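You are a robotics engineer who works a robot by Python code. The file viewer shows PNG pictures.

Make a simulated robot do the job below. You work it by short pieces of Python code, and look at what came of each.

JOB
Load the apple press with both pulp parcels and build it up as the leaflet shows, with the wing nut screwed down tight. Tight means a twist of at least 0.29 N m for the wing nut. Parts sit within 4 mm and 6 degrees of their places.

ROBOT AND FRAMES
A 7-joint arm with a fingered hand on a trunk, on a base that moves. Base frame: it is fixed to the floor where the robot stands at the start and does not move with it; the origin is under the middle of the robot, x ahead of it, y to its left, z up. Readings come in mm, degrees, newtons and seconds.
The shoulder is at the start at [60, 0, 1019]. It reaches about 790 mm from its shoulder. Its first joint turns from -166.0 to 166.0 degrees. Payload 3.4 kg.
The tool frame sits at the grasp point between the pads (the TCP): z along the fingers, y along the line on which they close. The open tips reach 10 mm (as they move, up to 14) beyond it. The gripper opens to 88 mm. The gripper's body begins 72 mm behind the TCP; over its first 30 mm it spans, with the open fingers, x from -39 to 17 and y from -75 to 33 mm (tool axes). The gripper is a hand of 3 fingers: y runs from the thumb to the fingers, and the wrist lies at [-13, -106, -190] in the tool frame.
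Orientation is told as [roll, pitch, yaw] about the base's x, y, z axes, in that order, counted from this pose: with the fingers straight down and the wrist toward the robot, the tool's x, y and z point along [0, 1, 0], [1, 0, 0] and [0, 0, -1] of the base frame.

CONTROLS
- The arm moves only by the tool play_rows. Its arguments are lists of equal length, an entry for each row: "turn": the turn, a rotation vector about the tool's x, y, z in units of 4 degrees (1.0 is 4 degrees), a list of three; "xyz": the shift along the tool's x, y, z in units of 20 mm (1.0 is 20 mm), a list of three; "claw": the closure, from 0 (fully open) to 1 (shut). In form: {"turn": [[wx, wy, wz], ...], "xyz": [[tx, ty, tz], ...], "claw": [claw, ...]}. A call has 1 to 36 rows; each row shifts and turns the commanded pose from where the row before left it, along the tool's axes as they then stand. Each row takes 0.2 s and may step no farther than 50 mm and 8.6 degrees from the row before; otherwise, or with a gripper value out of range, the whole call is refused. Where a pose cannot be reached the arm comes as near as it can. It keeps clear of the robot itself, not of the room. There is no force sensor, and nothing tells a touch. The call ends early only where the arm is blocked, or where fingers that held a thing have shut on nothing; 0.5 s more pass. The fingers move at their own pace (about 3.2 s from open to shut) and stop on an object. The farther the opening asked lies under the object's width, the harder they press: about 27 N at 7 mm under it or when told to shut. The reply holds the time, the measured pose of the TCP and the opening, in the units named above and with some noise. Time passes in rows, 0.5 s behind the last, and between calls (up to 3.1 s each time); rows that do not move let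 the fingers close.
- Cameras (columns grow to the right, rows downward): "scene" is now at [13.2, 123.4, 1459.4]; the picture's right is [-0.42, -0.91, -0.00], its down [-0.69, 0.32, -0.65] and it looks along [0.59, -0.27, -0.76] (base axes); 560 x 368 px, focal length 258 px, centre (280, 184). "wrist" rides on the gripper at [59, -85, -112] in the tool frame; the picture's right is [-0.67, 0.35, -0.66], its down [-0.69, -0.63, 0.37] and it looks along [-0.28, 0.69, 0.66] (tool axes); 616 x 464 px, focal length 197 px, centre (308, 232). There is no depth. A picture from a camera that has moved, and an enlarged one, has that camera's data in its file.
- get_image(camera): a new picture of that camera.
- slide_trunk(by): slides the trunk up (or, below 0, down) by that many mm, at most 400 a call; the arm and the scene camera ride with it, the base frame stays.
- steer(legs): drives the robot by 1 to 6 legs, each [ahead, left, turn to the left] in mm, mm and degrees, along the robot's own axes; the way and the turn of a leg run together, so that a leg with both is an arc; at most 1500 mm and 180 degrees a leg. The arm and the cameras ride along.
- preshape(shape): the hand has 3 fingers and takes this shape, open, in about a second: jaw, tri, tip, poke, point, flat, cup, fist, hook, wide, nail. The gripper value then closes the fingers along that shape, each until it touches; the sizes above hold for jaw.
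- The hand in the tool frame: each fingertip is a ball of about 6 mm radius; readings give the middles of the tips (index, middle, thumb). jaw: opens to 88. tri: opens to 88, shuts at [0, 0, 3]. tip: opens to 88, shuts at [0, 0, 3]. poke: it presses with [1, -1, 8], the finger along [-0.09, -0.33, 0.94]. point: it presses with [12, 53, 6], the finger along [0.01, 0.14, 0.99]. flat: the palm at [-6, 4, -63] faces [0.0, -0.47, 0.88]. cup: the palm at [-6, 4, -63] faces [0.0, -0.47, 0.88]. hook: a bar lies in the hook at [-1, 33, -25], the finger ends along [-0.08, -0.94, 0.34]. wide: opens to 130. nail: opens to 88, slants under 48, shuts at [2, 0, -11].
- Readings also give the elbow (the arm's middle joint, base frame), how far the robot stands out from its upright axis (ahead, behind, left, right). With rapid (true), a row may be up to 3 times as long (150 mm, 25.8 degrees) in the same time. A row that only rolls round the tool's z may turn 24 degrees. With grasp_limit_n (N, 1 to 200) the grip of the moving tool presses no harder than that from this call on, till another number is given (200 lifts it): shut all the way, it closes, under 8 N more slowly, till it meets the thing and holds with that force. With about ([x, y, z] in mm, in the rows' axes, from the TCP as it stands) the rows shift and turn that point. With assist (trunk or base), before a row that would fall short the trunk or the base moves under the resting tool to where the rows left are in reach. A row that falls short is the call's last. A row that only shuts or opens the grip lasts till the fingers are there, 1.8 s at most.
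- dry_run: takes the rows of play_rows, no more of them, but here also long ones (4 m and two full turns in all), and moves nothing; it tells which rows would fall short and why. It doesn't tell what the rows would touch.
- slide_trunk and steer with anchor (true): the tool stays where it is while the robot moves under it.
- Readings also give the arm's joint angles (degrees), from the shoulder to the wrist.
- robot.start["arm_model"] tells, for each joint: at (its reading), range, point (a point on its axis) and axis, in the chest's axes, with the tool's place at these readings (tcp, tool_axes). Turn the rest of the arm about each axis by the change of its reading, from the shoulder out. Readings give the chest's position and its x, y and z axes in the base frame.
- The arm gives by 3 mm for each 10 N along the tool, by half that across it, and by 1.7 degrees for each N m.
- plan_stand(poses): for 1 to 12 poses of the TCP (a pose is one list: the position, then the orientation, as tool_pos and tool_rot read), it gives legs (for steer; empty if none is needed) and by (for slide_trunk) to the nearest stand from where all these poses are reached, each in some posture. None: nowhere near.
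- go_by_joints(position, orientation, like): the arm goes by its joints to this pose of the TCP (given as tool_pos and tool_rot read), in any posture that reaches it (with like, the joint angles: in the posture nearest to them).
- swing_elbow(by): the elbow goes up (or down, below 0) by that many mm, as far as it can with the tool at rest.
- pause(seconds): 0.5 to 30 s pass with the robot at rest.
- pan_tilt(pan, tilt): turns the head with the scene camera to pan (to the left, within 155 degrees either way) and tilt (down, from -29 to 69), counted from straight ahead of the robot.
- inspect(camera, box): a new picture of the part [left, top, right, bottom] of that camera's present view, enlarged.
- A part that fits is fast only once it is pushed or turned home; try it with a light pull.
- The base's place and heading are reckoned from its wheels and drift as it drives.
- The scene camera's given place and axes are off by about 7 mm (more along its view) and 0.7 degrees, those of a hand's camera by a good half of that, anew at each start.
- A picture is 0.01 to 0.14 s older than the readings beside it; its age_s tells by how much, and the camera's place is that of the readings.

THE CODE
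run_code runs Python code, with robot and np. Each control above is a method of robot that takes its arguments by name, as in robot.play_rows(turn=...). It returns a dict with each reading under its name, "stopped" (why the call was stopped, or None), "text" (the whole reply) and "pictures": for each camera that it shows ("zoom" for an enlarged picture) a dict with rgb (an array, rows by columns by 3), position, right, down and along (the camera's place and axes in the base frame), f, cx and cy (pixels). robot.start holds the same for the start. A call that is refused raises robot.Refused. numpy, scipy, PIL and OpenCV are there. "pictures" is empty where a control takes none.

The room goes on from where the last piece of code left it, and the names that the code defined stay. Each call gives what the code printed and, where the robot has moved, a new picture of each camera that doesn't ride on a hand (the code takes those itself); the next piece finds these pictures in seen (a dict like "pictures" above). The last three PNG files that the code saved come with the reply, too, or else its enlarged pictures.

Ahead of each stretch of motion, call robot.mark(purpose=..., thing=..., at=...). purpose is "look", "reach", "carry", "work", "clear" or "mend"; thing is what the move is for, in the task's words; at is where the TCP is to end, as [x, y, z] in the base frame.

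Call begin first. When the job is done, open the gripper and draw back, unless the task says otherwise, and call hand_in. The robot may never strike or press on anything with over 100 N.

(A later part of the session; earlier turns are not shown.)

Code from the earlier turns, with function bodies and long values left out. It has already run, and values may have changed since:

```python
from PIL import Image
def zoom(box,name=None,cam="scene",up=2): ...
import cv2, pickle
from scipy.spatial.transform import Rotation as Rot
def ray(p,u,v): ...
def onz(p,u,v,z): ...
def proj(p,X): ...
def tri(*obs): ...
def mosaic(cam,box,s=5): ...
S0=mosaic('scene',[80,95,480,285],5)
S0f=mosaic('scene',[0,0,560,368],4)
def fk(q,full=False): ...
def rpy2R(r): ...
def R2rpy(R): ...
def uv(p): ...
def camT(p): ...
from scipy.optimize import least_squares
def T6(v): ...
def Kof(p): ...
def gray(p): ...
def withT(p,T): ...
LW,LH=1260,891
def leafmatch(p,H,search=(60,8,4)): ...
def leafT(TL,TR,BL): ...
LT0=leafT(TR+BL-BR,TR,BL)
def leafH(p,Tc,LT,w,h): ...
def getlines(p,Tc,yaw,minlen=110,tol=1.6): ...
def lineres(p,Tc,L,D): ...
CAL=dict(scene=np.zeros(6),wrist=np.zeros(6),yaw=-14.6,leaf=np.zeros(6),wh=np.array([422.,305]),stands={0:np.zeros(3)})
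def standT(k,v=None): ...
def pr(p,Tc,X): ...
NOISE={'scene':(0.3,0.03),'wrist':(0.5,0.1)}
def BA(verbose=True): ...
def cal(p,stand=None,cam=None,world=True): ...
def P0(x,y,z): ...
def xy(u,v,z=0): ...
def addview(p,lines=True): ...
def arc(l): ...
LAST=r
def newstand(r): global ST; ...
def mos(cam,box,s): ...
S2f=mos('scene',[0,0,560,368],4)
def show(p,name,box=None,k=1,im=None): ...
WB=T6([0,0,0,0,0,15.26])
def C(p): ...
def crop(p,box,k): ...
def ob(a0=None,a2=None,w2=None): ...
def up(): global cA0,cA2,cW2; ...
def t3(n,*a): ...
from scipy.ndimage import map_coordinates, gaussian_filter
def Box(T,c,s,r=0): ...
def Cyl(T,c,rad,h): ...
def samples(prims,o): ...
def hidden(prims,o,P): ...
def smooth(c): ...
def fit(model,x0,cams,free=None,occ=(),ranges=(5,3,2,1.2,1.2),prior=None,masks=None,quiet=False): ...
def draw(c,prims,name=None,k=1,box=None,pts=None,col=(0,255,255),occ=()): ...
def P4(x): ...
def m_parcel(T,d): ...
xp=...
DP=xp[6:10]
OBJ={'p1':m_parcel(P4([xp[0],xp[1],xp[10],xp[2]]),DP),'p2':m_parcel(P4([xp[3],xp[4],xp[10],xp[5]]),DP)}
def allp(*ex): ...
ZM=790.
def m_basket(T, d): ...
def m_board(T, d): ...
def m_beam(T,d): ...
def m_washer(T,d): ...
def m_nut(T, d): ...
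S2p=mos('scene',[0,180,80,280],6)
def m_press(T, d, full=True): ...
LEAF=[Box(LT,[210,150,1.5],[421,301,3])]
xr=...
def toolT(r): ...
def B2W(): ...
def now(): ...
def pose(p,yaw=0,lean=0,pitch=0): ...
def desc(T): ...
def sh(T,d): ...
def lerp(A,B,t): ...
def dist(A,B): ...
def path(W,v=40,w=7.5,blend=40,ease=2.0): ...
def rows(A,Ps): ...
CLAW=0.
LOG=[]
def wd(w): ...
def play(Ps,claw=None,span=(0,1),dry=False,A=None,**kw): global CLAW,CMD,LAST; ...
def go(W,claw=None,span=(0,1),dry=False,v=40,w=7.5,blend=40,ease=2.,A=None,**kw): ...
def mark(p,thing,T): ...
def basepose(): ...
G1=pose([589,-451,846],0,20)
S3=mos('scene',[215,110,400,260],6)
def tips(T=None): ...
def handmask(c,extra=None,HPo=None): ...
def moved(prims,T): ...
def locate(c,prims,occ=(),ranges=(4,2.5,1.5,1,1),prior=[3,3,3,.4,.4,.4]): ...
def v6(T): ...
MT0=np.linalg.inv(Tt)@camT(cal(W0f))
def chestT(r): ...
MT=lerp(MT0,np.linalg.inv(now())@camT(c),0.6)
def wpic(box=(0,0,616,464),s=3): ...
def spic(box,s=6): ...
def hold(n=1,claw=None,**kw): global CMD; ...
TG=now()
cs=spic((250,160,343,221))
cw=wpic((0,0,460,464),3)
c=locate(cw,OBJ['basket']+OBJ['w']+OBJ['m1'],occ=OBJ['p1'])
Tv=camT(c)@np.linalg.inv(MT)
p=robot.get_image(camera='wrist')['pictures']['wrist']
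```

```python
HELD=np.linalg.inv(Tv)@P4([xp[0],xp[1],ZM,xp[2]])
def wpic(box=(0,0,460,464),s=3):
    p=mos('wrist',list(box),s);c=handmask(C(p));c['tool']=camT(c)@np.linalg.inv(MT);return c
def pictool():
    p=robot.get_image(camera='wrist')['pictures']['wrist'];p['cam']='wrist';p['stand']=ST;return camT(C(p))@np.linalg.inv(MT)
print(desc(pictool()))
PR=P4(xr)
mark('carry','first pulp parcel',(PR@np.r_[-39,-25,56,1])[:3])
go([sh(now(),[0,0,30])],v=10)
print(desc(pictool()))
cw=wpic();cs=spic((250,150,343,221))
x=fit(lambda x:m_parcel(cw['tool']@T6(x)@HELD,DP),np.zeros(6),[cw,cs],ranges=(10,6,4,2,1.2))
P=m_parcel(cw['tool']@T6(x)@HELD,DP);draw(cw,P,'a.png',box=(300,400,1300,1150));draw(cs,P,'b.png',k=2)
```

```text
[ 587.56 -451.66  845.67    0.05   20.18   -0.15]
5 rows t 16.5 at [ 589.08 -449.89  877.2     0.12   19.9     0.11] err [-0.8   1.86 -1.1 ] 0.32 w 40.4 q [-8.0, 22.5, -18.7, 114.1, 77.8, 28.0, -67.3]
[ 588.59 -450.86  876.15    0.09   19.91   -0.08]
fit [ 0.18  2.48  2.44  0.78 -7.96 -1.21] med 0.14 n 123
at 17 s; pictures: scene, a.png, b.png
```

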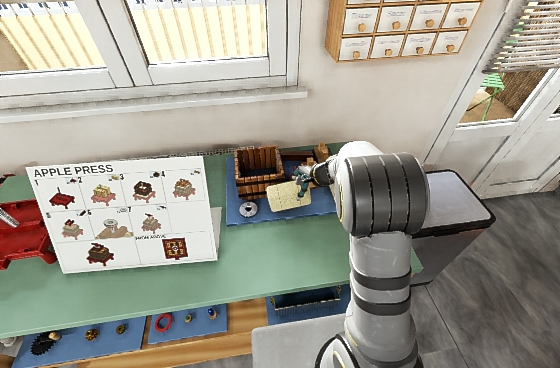

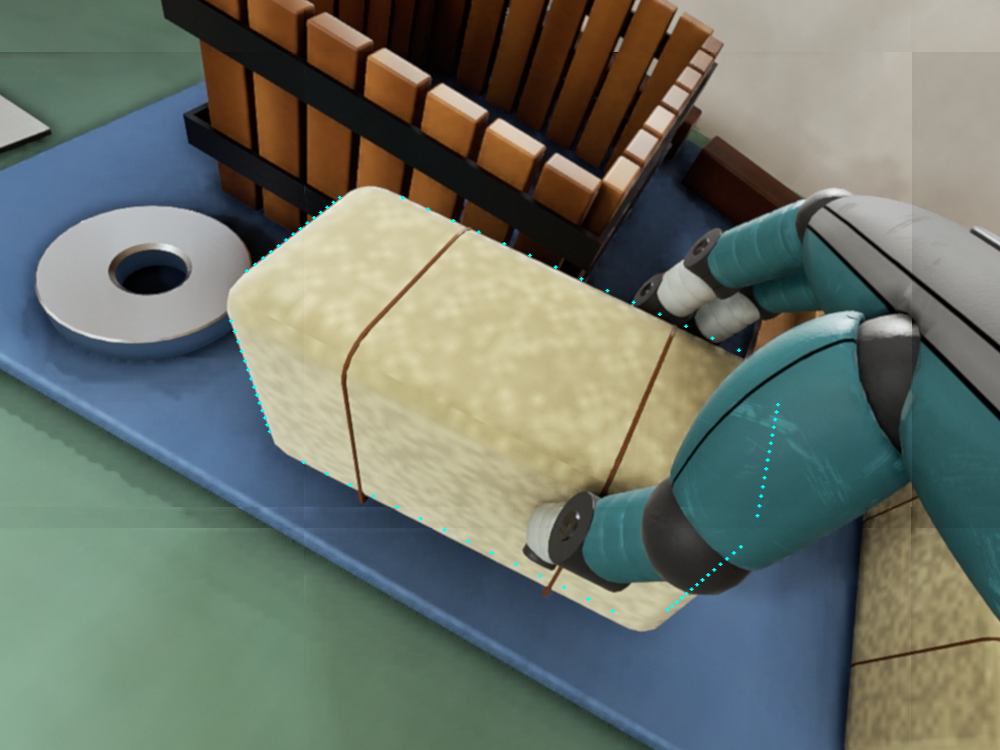

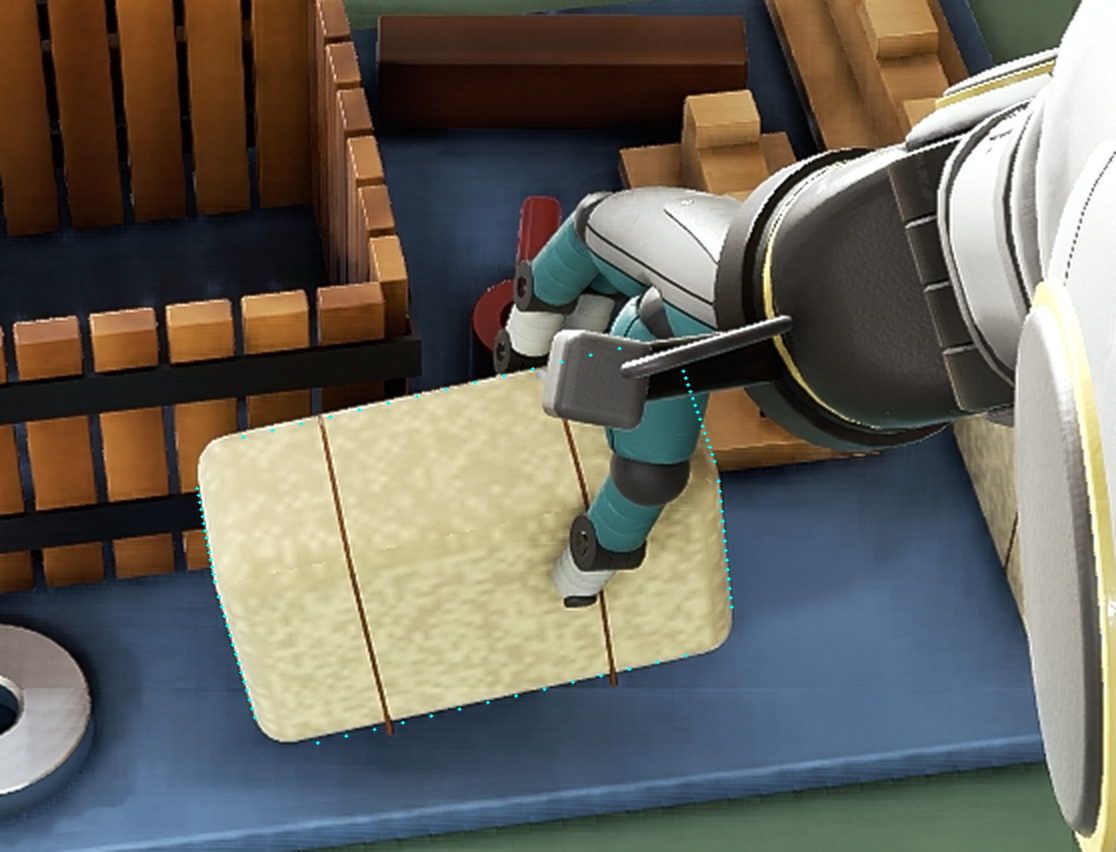

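```python
cw=wpic();cs=spic((250,150,343,221));print(desc(cw['tool']))
x=fit(lambda x:m_parcel(cw['tool']@T6(x)@HELD,DP),x,[cw,cs],ranges=(10,6,4,2,1.2))
P=m_parcel(cw['tool']@T6(x)@HELD,DP);draw(cs,P,'b.png',k=2);print(LAST['fingertips'])
```

```text
[ 588.59 -450.86  876.15    0.09   19.91   -0.08]
fit [ 0.18  2.46  2.44  0.81 -7.96 -1.17] med 0.13 n 122
[[4.8, 27.6, 3.0], [-9.8, 28.9, 2.5], [-0.6, -31.1, 2.1]]
at 17 s; pictures: b.png
```

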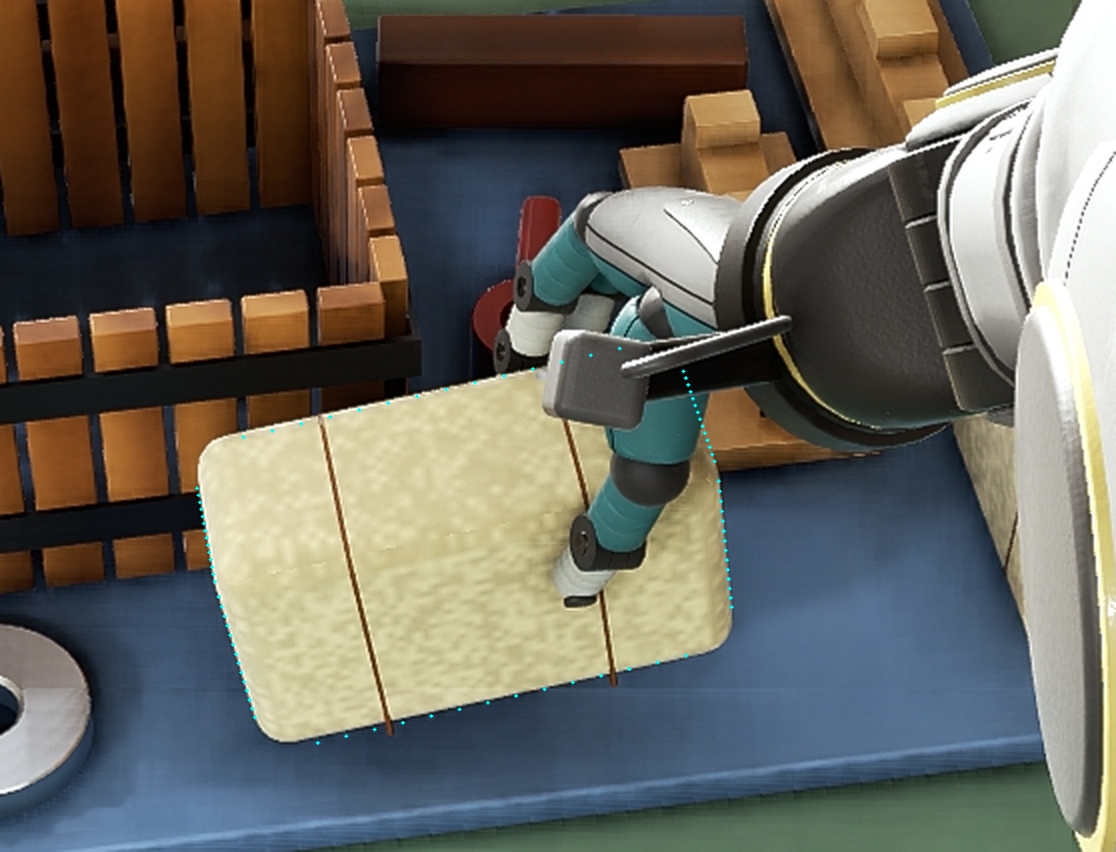

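```python
go([pose([580,-451,950],0,21),pose([540,-451,1130],0,26)],v=32,ease=3)
cw=wpic();cs=spic((215,50,355,150),4)
x=fit(lambda x:m_parcel(cw['tool']@T6(x)@HELD,DP),x,[cw,cs],ranges=(10,6,4,2,1.2))
P=m_parcel(cw['tool']@T6(x)@HELD,DP);draw(cs,P,'b.png',k=2);print(LAST['fingertips'],LAST['elbow'])
def od(T): return np.r_[T[:3,3],Rot.from_matrix(T[:3,:3]).as_euler('zxy',degrees=True)]
print(od(cw['tool']@T6(x)@HELD),desc(cw['tool']))
```

```text
12 rows t 19.6 at [ 542.51 -453.37 1130.3    -0.16   25.9    -0.11] err [ 2.51 -2.37  0.3 ] 0.18 w 40.0 q [-13.6, -4.8, -25.5, 98.1, 32.2, 55.7, -14.7]
fit [ 0.05  1.59  2.    0.78 -9.14 -0.86] med 0.15 n 95
[[4.8, 27.6, 3.0], [-9.8, 28.9, 2.5], [-0.6, -31.1, 2.1]] [1.5, -503.6, 1280.5]
[ 541.34 -431.63 1070.08   90.9    -3.25    0.53] [ 541.1  -454.09 1128.91   -0.18   26.11   -0.14]
at 20 s; pictures: scene, b.png
```

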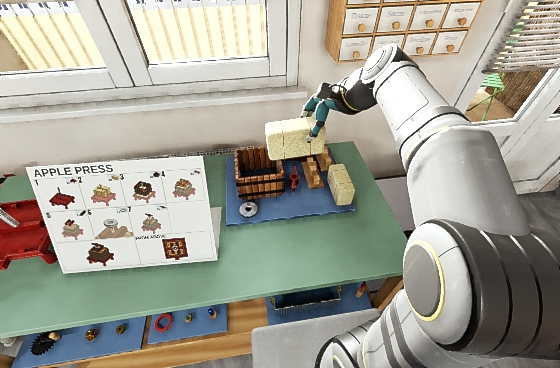

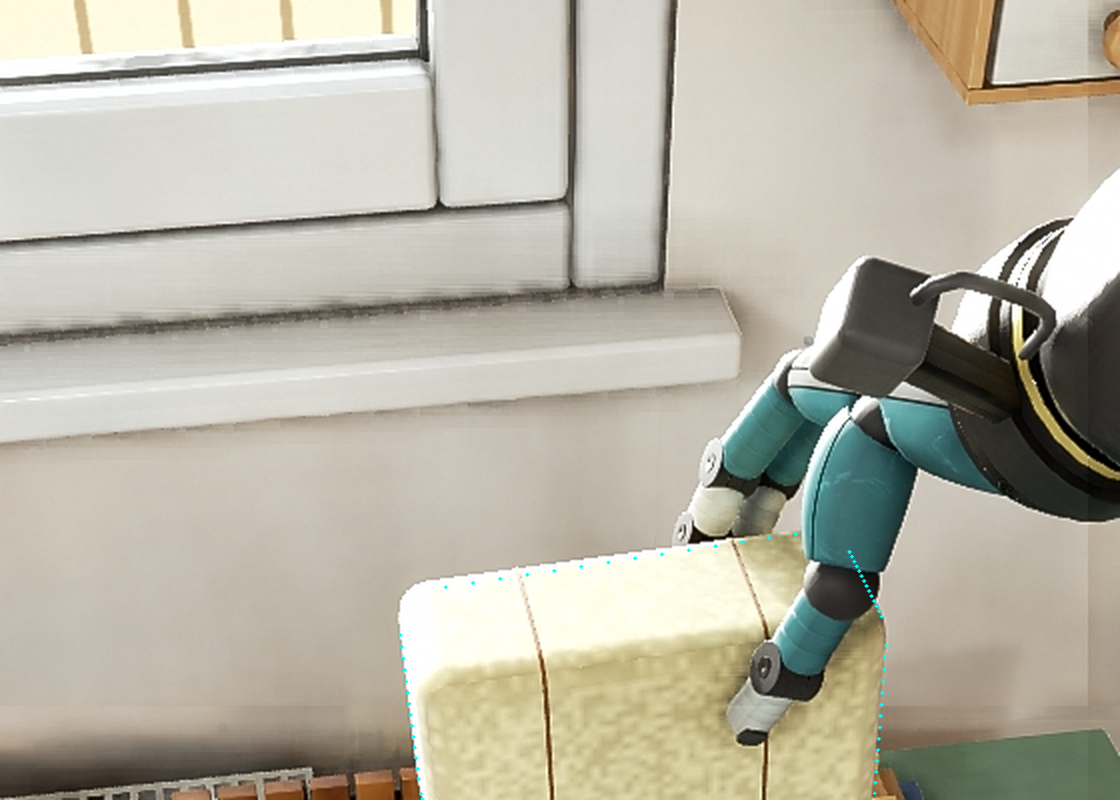

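```python
HELD=T6(x)@HELD
mark('look','the floor on the way to the press',now())
LAST=robot.pan_tilt(pan=60,tilt=62)
S4=mos('scene',[0,0,560,368],3);c=C(S4);im=S4['rgb'].copy()
for z,col in((0,(255,0,0)),(760,(0,0,255))):
    cv2.polylines(im,[np.int32(proj(c,[(305,-200,z),(305,600,z),(-190,600,z),(-190,-200,z)]))],True,col,2)
Image.fromarray(im).resize((1120,736),Image.LANCZOS).save('a.png')
```

```text
at 21 s; pictures: scene, a.png
```

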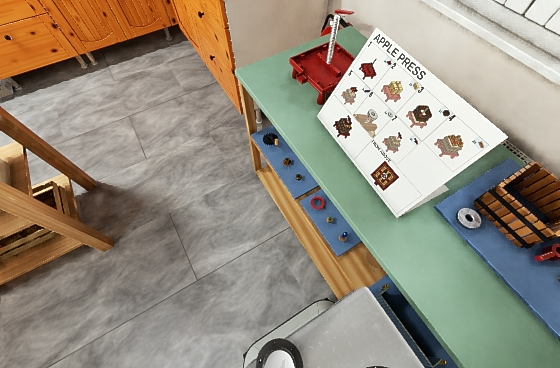

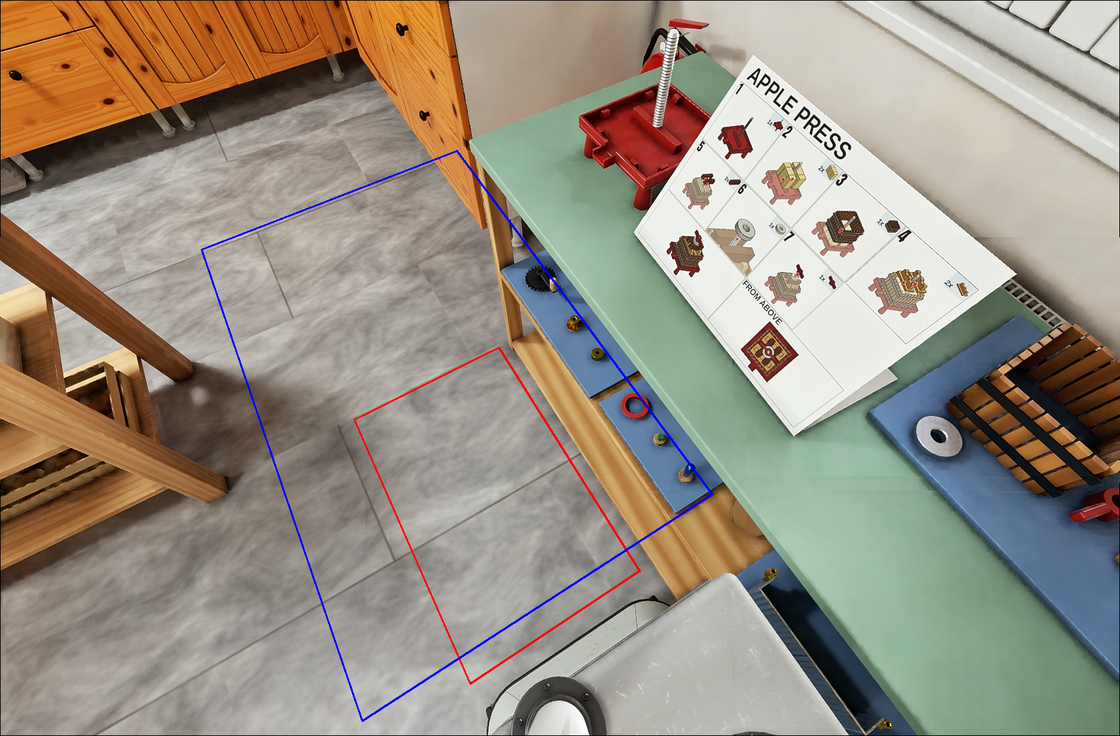

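```python
S4=mos('scene',[0,0,560,368],4);addview(S4);S4p=mos('scene',[280,5,373,110],6)
def drive(u,v,h=0):
    global LAST
    b=basepose();th=np.radians(b[2]+(h-b[2])/2);d=np.array([u,v])-b[:2]
    leg=[float(np.cos(th)*d[0]+np.sin(th)*d[1]),float(-np.sin(th)*d[0]+np.cos(th)*d[1]),float(h-b[2])]
    LAST=robot.steer(legs=[leg]);newstand(LAST);print('leg',np.array(leg),LAST['stopped'],'t',LAST['time_s'],basepose(),LAST['stands out'],'w',LAST['gripper_width'])
mark('carry','first pulp parcel',(PR@np.r_[-39,-25,56,1])[:3])
drive(60,290)
LAST=robot.pan_tilt(pan=-5,tilt=48)
S5=mos('scene',[0,0,560,368],4);addview(S5)
NOISE['wrist']=(1.2,0.12);NOISE['scene']=(0.5,0.04)
BA();print(basepose())
```

```text
view 6 (159, np.float64(0.04871175207847195))
leg [ -1.68 760.48   0.11] None t 25.7 [ 59.36 292.84  -0.31] [540.0, 272.0, 281.0, 272.0] w 40.0
view 7 (87, np.float64(0.045198928226020105))
0 scene 0 leaf 0.07 lines 0.08 [-0.03 -0.12 -0.02  0.    0.    0.01]
1 wrist 0 leaf 0.14 lines 0.10 [-0.09 -0.16  0.3   0.01  0.    0.07]
2 scene 0 leaf 0.08 lines 0.08 [ 0.11 -0.18 -0.19 -0.02  0.01 -0.02]
3 scene 1 leaf 0.05 lines 0.06 [-0.1   0.13  0.14  0.    0.    0.01]
4 wrist 1 leaf 0.00 lines 0.09 [ 0.04 -0.04 -0.25  0.06  0.06 -0.01]
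5 wrist 1 leaf 0.00 lines 0.12 [-0.   -0.    0.   -0.09 -0.07 -0.03]
6 scene 1 leaf 0.06 lines 0.10 [ 0.07  0.11 -0.    0.   -0.01  0.01]
7 scene 2 leaf 0.06 lines 0.09 [ 0.    0.03  0.04  0.02 -0.    0.  ]
washer [ 497.24 -444.02  801.96] [0.1, 0.2, 0.3]
str1 [ 438.84 -530.32  789.75] [0.2, 0.3, 0.2]
str2 [ 423.12 -588.53  789.76] [0.1, 0.2, 0.1]
benchBR [ 676.88 -978.33  776.59] [0.2, 0.3, 0.4]
matFL [ 477.66 -362.34  788.06] [0.4, 0.4]
hoop [ 508.59 -578.51  875.94] [0.2, 0.6, 0.4]
nut [ 554.13 -635.95  817.42] [0.8, 0.8]
boardFL [ 499.32 -666.8   799.97] [0.1, 0.1]
beamR [ 629.16 -749.9   818.63] [0.2, 1.3, 1.4]
fix [3.07 0.98]
fix [ 0.3  -0.47]
fix [ 1.71 -1.77]
fix [-1.24 -0.27]
{'scene': array([ 4.54, -2.61, -9.09,  0.74, -0.05,  0.65]), 'wrist': array([-0.28, -1.24,  0.63, -0.15, -0.1 ,  0.23]), 'yaw': np.float64(-15.273978954056258), 'leaf': array([ 6.71, -2.77,  9.84, -1.7 ,  1.74, -0.38]), 'wh': array([421.07, 301.42]), 'stands': {0: array([0., 0., 0.]), 1: array([-2.98,  1.99, -0.37]), 2: array([ 4.82, -1.05, -0.46])}}
sd [0.47 0.82 1.19 0.02 0.06 0.08 1.26 1.55 2.1  0.09 0.08 0.09 0.1  1.4  1.18 3.45 0.03 0.09 0.05 1.71 1.23]
[ 62.73 291.43  -0.4 ]
at 27 s; pictures: scene, 370_zoom.png, 371_zoom.png, 372_zoom.png
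```

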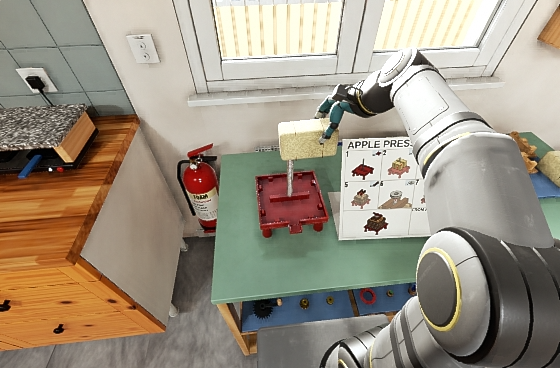

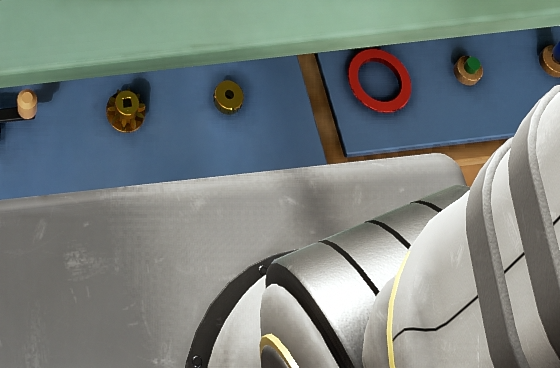

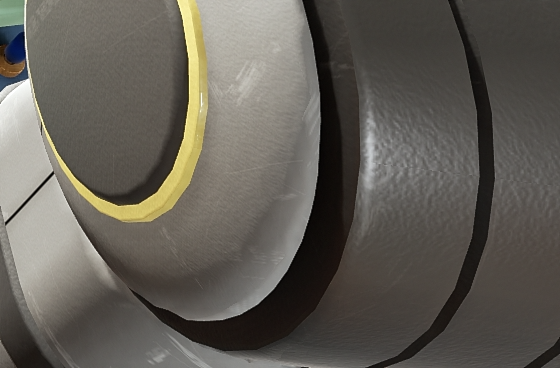

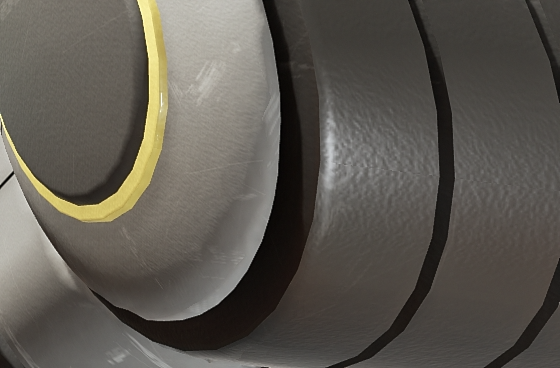

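```python
p=mos('scene',[240,100,350,245],6);p['dn']=S5['dn'];cs=C(p);cS5=cs
S4p['dn']=S4['dn'];S0['dn']=S0f['dn'];S2p['dn']=S2f['dn']
cP0=C(crop(S0,(270,170,680,630),1));cP2=C(S2p);cP4=C(S4p)
cw=wpic()
def fitheld(model,D,cams,tool,ranges=(5,3,2,1.2),occ=(),prior=None):
    global HELD
    x=fit(lambda x:model(tool@T6(x)@HELD,D),np.zeros(6),cams,ranges=ranges,occ=occ,prior=prior);HELD=T6(x)@HELD;print('obj',od(tool@HELD));return model(tool@HELD,D)
P=fitheld(m_parcel,DP,[cw,cs],cw['tool'])
xr[7]=124
xr=fit(lambda x:m_press(P4(x),x[4:]),xr,[cP0,cP2,cP4,cs],free=[0,1,2,3,4,5,6,7,8,9,10,11,12,14,15,16],occ=LEAF+P,ranges=(2,1.5,1.2,1))
DR=xr[4:];PR=P4(xr);PRESS=m_press(PR,DR)
draw(cs,PRESS+P,'a.png',k=1.7);draw(cP4,PRESS,'b.png',k=1.7,occ=LEAF);draw(cw,PRESS+P,'c.png',k=0.8)
```

```text
fit [ 0.16  2.49 -0.39  0.67  0.23 -1.63] med 0.23 n 110
obj [ 546.63  326.31 1069.15   92.21   -3.03    0.34]
fit [600.45 358.66 837.1    1.48 200.38  15.43   5.98 124.27  17.47  12.16  18.5    8.92 177.67   4.5   80.    50.16  13.52  12.  ] med 0.25 n 1953
at 27 s; pictures: a.png, b.png, c.png
```

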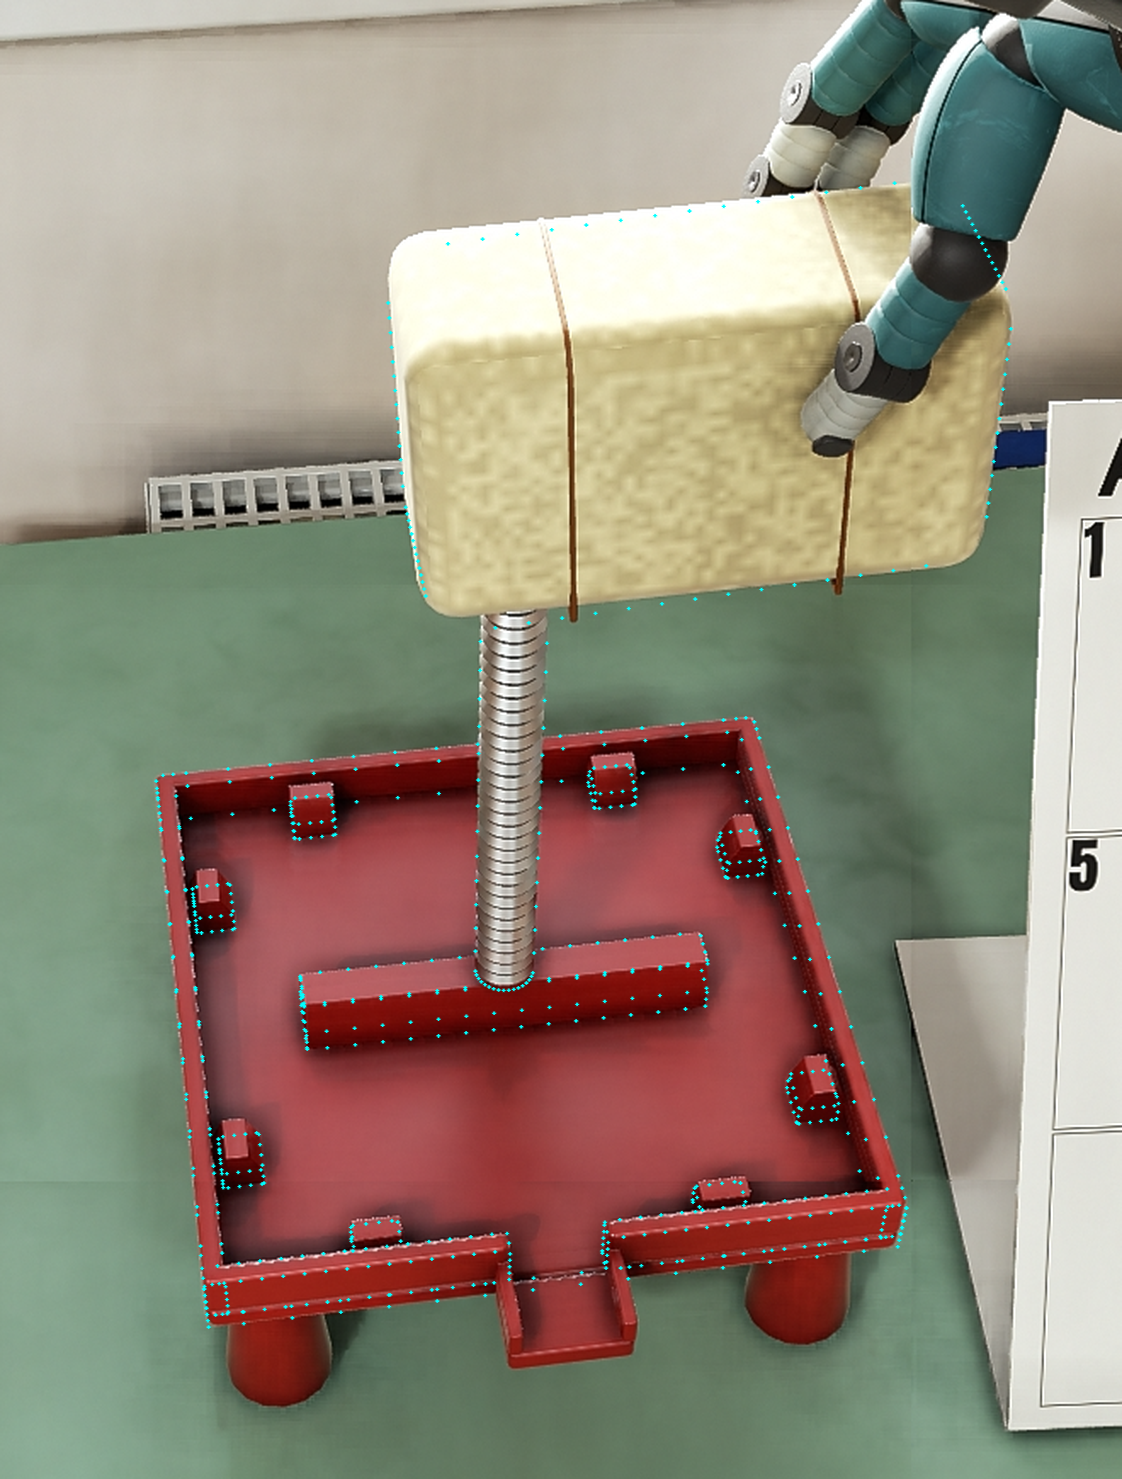

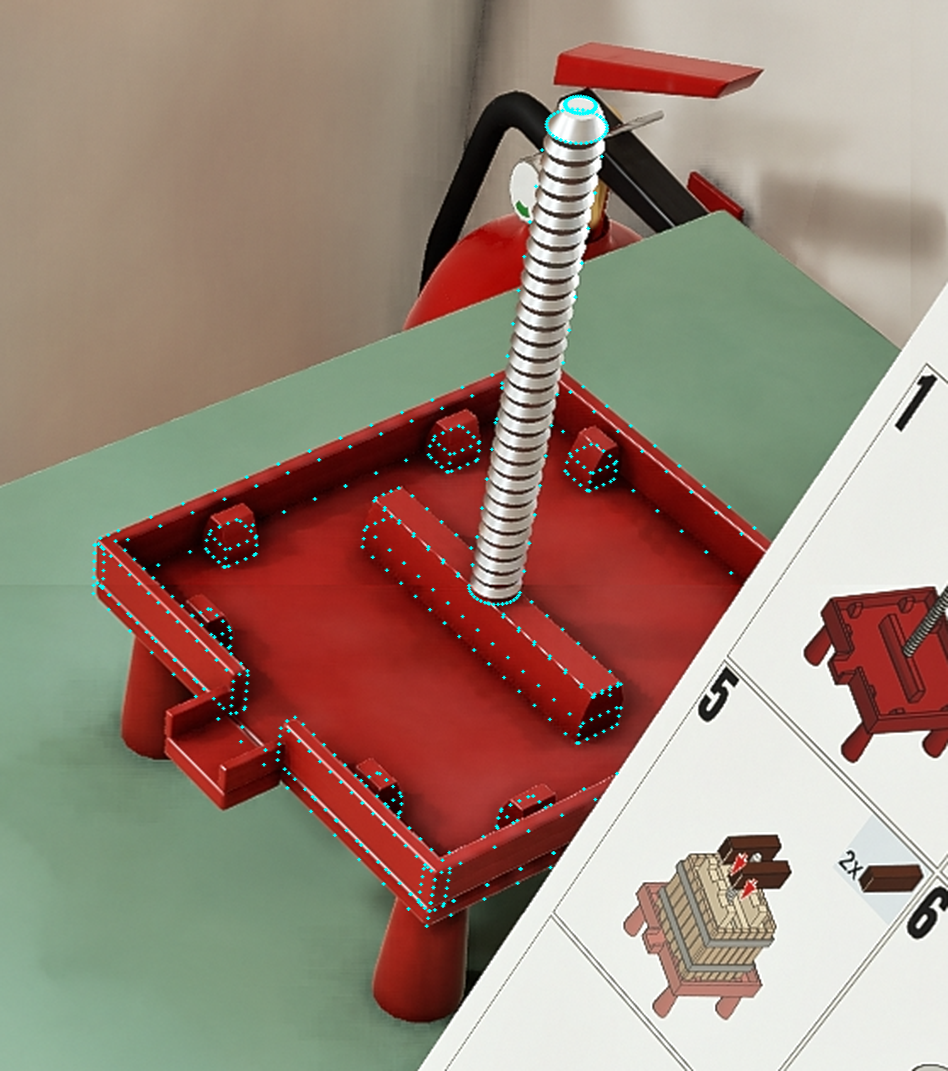

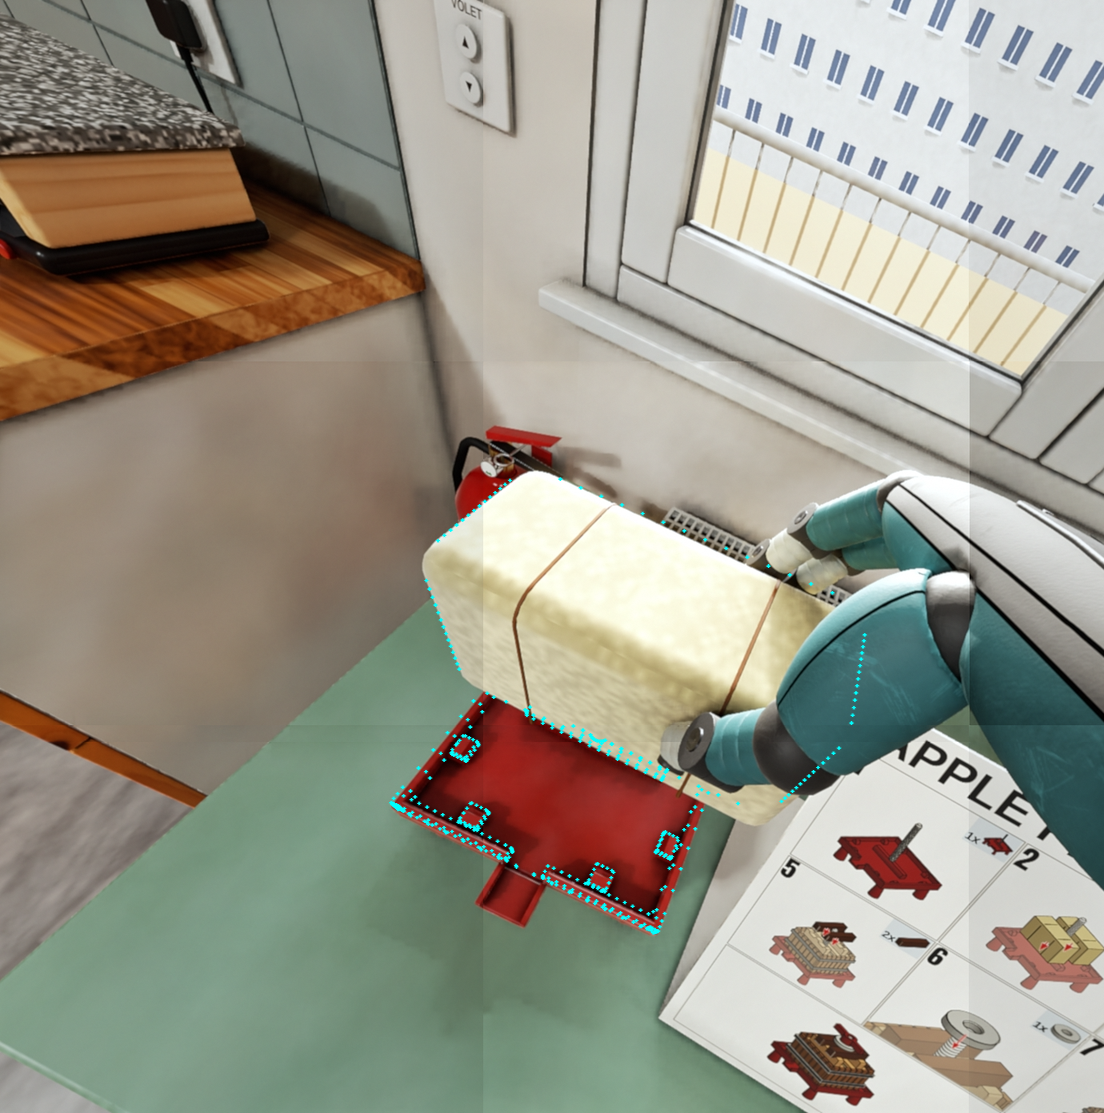

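```python
def m_parcel(T,d):
    return [Box(T,[0,0,d[2]/2],d[:3],d[3])]+[Box(T,[s*30.15,0,d[2]+.1],[.01,d[1]-20,.01]) for s in(-1,1)]+[Box(T,[s*30.15,k*(d[1]/2-.2),d[2]/2-3],[.01,.01,d[2]-16]) for s in(-1,1) for k in(-1,1)]
def locw(cw,prims,occ=(),**kw):
    c=locate(cw,prims,occ,**kw);c['tool']=camT(c)@np.linalg.inv(MT);print('tool',desc(c['tool']),'read',desc(now()));return c
c=locw(cw,PRESS+LEAF,occ=P,prior=[2,2,2,.15,.15,.15])
P=fitheld(m_parcel,DP,[c,cs],c['tool'])
def armprims(T,q=None,ch=None):
    A=T@T6([-12.3,-63.7,-134,-37,0,0]);P=[Cyl(A,[0,0,-22],42,110)]
    if q is not None:
        F,p,a=fk(q,True);M=T@np.linalg.inv(F);p=p@M[:3,:3].T+M[:3,3];a=a@M[:3,:3].T
        E=np.eye(4);E[:3,2]=a[5];E[:3,0]=a[6];E[:3,1]=np.cross(a[5],a[6]);E[:3,3]=p[5];P.append(Cyl(E,[0,0,-25],46,150))
    return P
draw(C(S5),armprims(now(),LAST['joint angles'])+P,'a.png',box=(1050,150,2000,750),k=1.6)
draw(C(S3),armprims(WB@standT(1)@toolT(LOG[0]),LOG[0]['joint angles']),'b.png',k=1)
```

```text
fit [ 28.92 -16.43  25.42  -3.81  -4.02   1.88] med 0.19 n 301
tool [ 570.09  291.77 1120.7    -3.32   28.51   -6.15] read [ 544.81  304.   1130.1    -0.6    26.2     0.  ]
fit [-1.01  0.58  4.16  1.63  2.21  1.69] med 0.13 n 91
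obj [ 565.52  320.32 1060.46   91.76    1.79    7.81]
at 27 s; pictures: a.png, b.png
```

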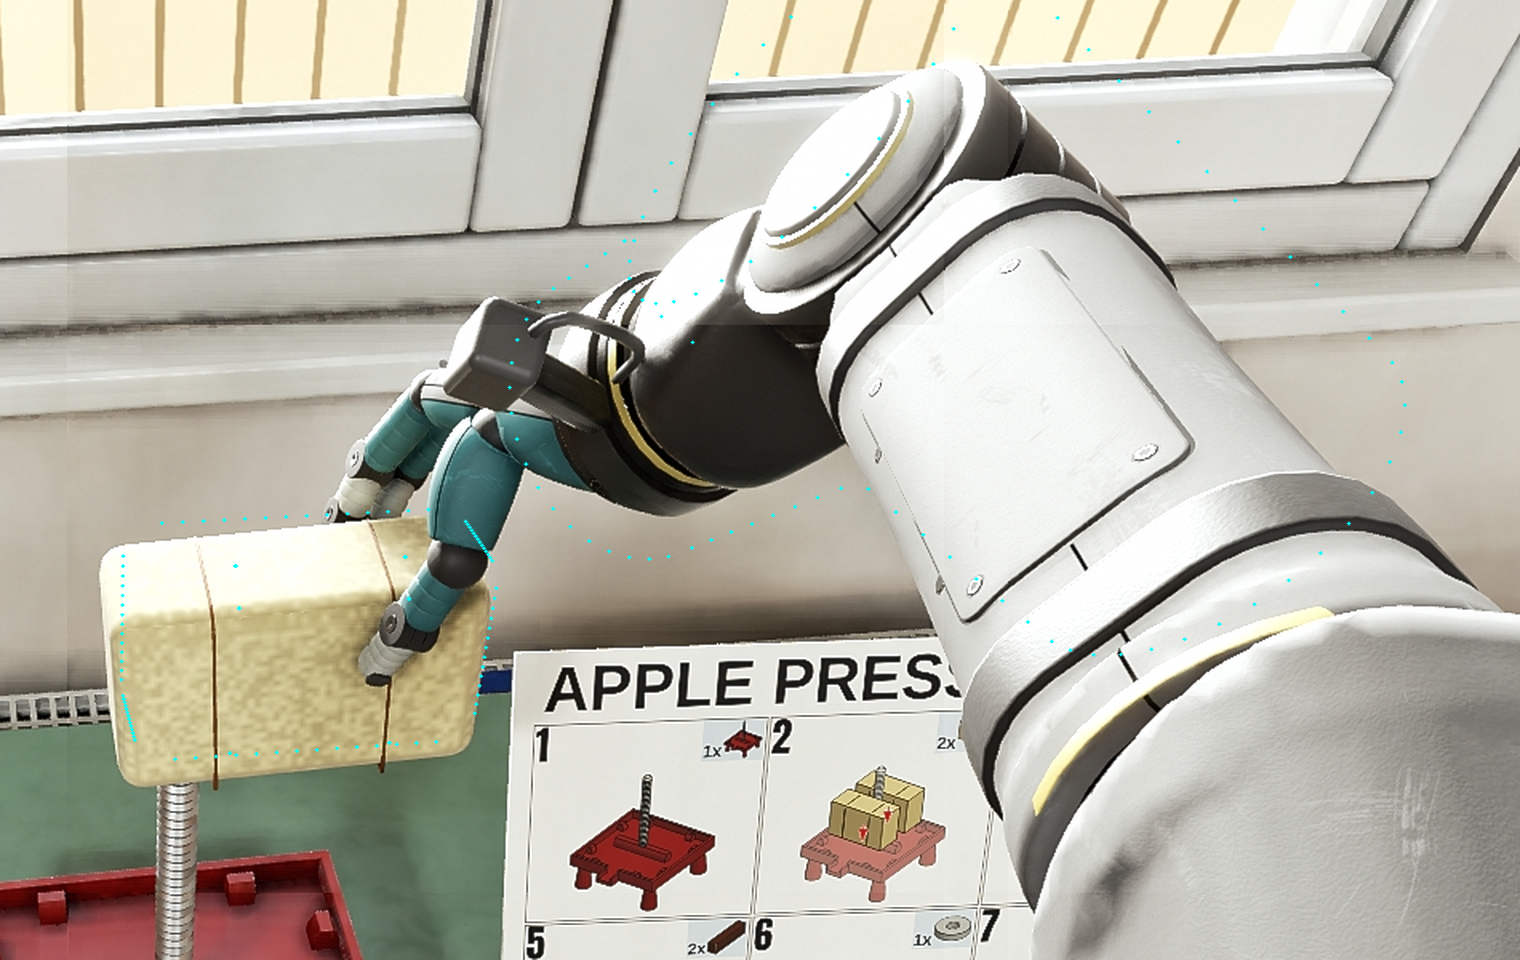

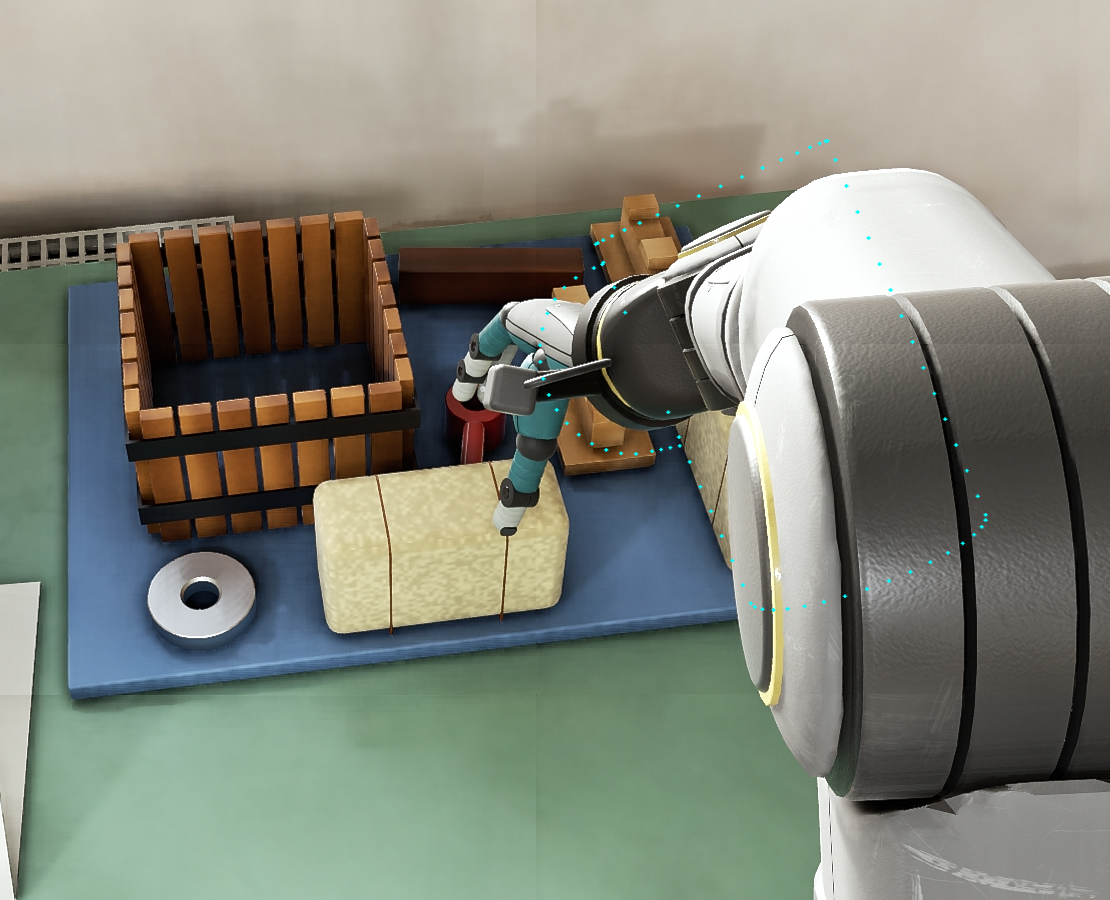

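```python
def fit(model,x0,cams,free=None,occ=(),ranges=(5,3,2,1.2,1.2),prior=None,quiet=False,camf=None,extra=None):
    x=np.array(x0,float);x00=x.copy();free=np.arange(len(x)) if free is None else np.array(free)
    TC=[camT(c) for c in cams];camf=camf or (lambda x,i,T:T)
    for rg in ranges:
        data=[]
        for ci,c in enumerate(cams):
            Tc=camf(x,ci,TC[ci]);pm=model(x);P,t,v=samples(pm,Tc[:3,3]);v=v&~hidden(list(pm)+list(occ),Tc[:3,3],P)
            dep=(P-Tc[:3,3])@Tc[:3,2];q=pr(c,Tc,P);H,W=c['rgb'].shape[:2];v&=(q[:,0]>5)&(q[:,1]>5)&(q[:,0]<W-5)&(q[:,1]<H-5)&(dep>10)
            if c.get('mask') is not None:v[v]&=~c['mask'][q[v,1].astype(int),q[v,0].astype(int)]
            idx=np.where(v)[0]
            if len(idx)==0:continue
            q=q[idx];d=pr(c,Tc,P[idx]+t[idx]*.1)-q;n=np.c_[-d[:,1],d[:,0]];n/=np.linalg.norm(n,axis=1)[:,None]
            sc=c['f']/dep[idx];s=np.linspace(-1,1,61)[None]*np.maximum(rg*sc,2.5)[:,None];im=smooth(c)
            def at(s):
                X=q[:,None]+s[...,None]*n[:,None]-.5
                return np.stack([map_coordinates(im[...,k],[X[...,1],X[...,0]],order=1,mode='nearest') for k in range(3)],-1)
            g=np.linalg.norm(at(s+1)-at(s-1),axis=-1);loc=np.zeros_like(g,bool);loc[:,1:-1]=(g[:,1:-1]>=g[:,2:])&(g[:,1:-1]>=g[:,:-2])
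            gw=g*loc*(1-.5*np.linspace(-1,1,61)**2);j=gw.argmax(1);ar=np.arange(len(j));ok=gw[ar,j]>6
            data.append((c,ci,idx[ok],(q+s[ar,j][:,None]*n)[ok],n[ok],sc[ok],np.minimum(1,g[ar,j]/25)[ok]))
        fs=max(.25,rg/4)
        def f(y,raw=False):
            z=x.copy();z[free]=y;pm=model(z);R=[]
            for c,ci,i,q,n,sc,w in data:
                Tc=camf(z,ci,TC[ci]);R.append(((pr(c,Tc,samples(pm,Tc[:3,3])[0][i])-q)*n).sum(1)/sc*w)
            if raw:return R
            e=np.concatenate(R)/fs;R=[np.sign(e)*np.sqrt(np.log1p(e*e))*0.5,(y-x00[free])/(10. if prior is None else np.array(prior,float)[free])]
            if extra:R.append(extra(z))
            return np.concatenate(R)
        r=least_squares(f,x[free],max_nfev=14);x[free]=r.x
    if not quiet:print('fit',x,[('%.2f'%np.median(abs(e)),len(e)) for e in f(x[free],True)])
    return x
HS=[((5,38,0),12),((-9,38,0),12),((4,44,-24),10),((-10,44,-24),10),((3,38,-40),11),((3,30,-56),12),((-12,30,-56),14),((-4,10,-68),18),((-6,-10,-82),20),((-10,-30,-94),26),((-12,-48,-113),37),((-12,-66,-137),37),((-12,-86,-163),40),((-13,-106,-190),45),((0,-38,-16),10),((0,-36,-30),10),((0,-34,-44),12),((2,-24,-60),16),((62,-93,-120),19),((35,-75,-122),12)]
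def scenemask(cs,T):
    m=np.zeros(cs['rgb'].shape[:2],np.uint8);Tc=camT(cs);S=[((T@np.r_[c,1])[:3],r) for c,r in HS]+[(p,9) for p in tips(T)]
    e=(B2W()@np.r_[LAST['elbow'],1])[:3];w_=S[13][0];S+=[(w_+(e-w_)*t,48+12*t) for t in np.linspace(0,1,12)]
    for X,r in S:
        d=(X-Tc[:3,3])@Tc[:3,2];q=pr(cs,Tc,X)[0];cv2.circle(m,(int(q[0]),int(q[1])),int(r*cs['f']/d),1,-1)
    cs['mask']=m>0;return cs
def leafres(c):
    LTw=WB@LT0@T6(CAL['leaf'])
    try:m=leafmatch(c,leafH(c,camT(c),LTw,*CAL['wh']))
    except Exception:m=None
    if m is None or len(m[0])<12:return None
    A,B,e=m;X=np.c_[A[:,0]*CAL['wh'][0]/LW,A[:,1]*CAL['wh'][1]/LH,0*A[:,0]]@LTw[:3,:3].T+LTw[:3,3];print('leaflet pts',len(A),round(e,2))
    return lambda Tc:(pr(c,Tc,X)-0.5-B).ravel()/1.0
def joint(model,D,cw,cs,static,ranges=(5,3,2,1.2,1),pri=[6,6,6,5,5,5]):
    global HELD,TV
    T=cw['tool'];lf=leafres(cw);scenemask(cs,T)
    x=fit(lambda x:static+(model(T@T6(x[:6])@T6(x[6:])@HELD,D) if model else []),np.zeros(12),[cw,cs],ranges=ranges,prior=[1.5,1.5,1.5,.15,.15,.15]+pri,
          camf=lambda x,i,Tc:T@T6(x[:6])@MT if i==0 else Tc,extra=(lambda x:lf(T@T6(x[:6])@MT)) if lf else None)
    TV=T@T6(x[:6]);HELD=T6(x[6:])@HELD;c=withT(cw,TV@MT);c['tool']=TV
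    print('tool',desc(TV),'read',desc(now()),'\nobj',od(TV@HELD),'in press',od(np.linalg.inv(PR)@TV@HELD))
    return c,(model(TV@HELD,D) if model else [])
HELD=np.linalg.inv(T6([-1.01,0.58,4.16,1.63,2.21,1.69]))@HELD
c,P=joint(m_parcel,DP,cw,cs,PRESS)
draw(cs,PRESS+P,'a.png',k=1.2);draw(c,PRESS+P,'c.png',box=(400,500,1200,1250))
```

```text
leaflet pts 67 0.19
fit [ 1.77  2.12 -0.97 -0.16 -0.08  0.1  -0.64 -3.78 -0.36 -1.37  0.58  2.17] [('0.33', 380), ('0.20', 660)]
tool [ 546.42  304.8  1129.11   -0.74   26.04   -0.03] read [ 544.81  304.   1130.1    -0.6    26.2     0.  ] 
obj [ 546.45  327.11 1071.06   89.5    -2.52    0.09] in press [-54.79 -30.13 233.95  88.01  -2.52   0.15]
at 27 s; pictures: a.png, c.png
```

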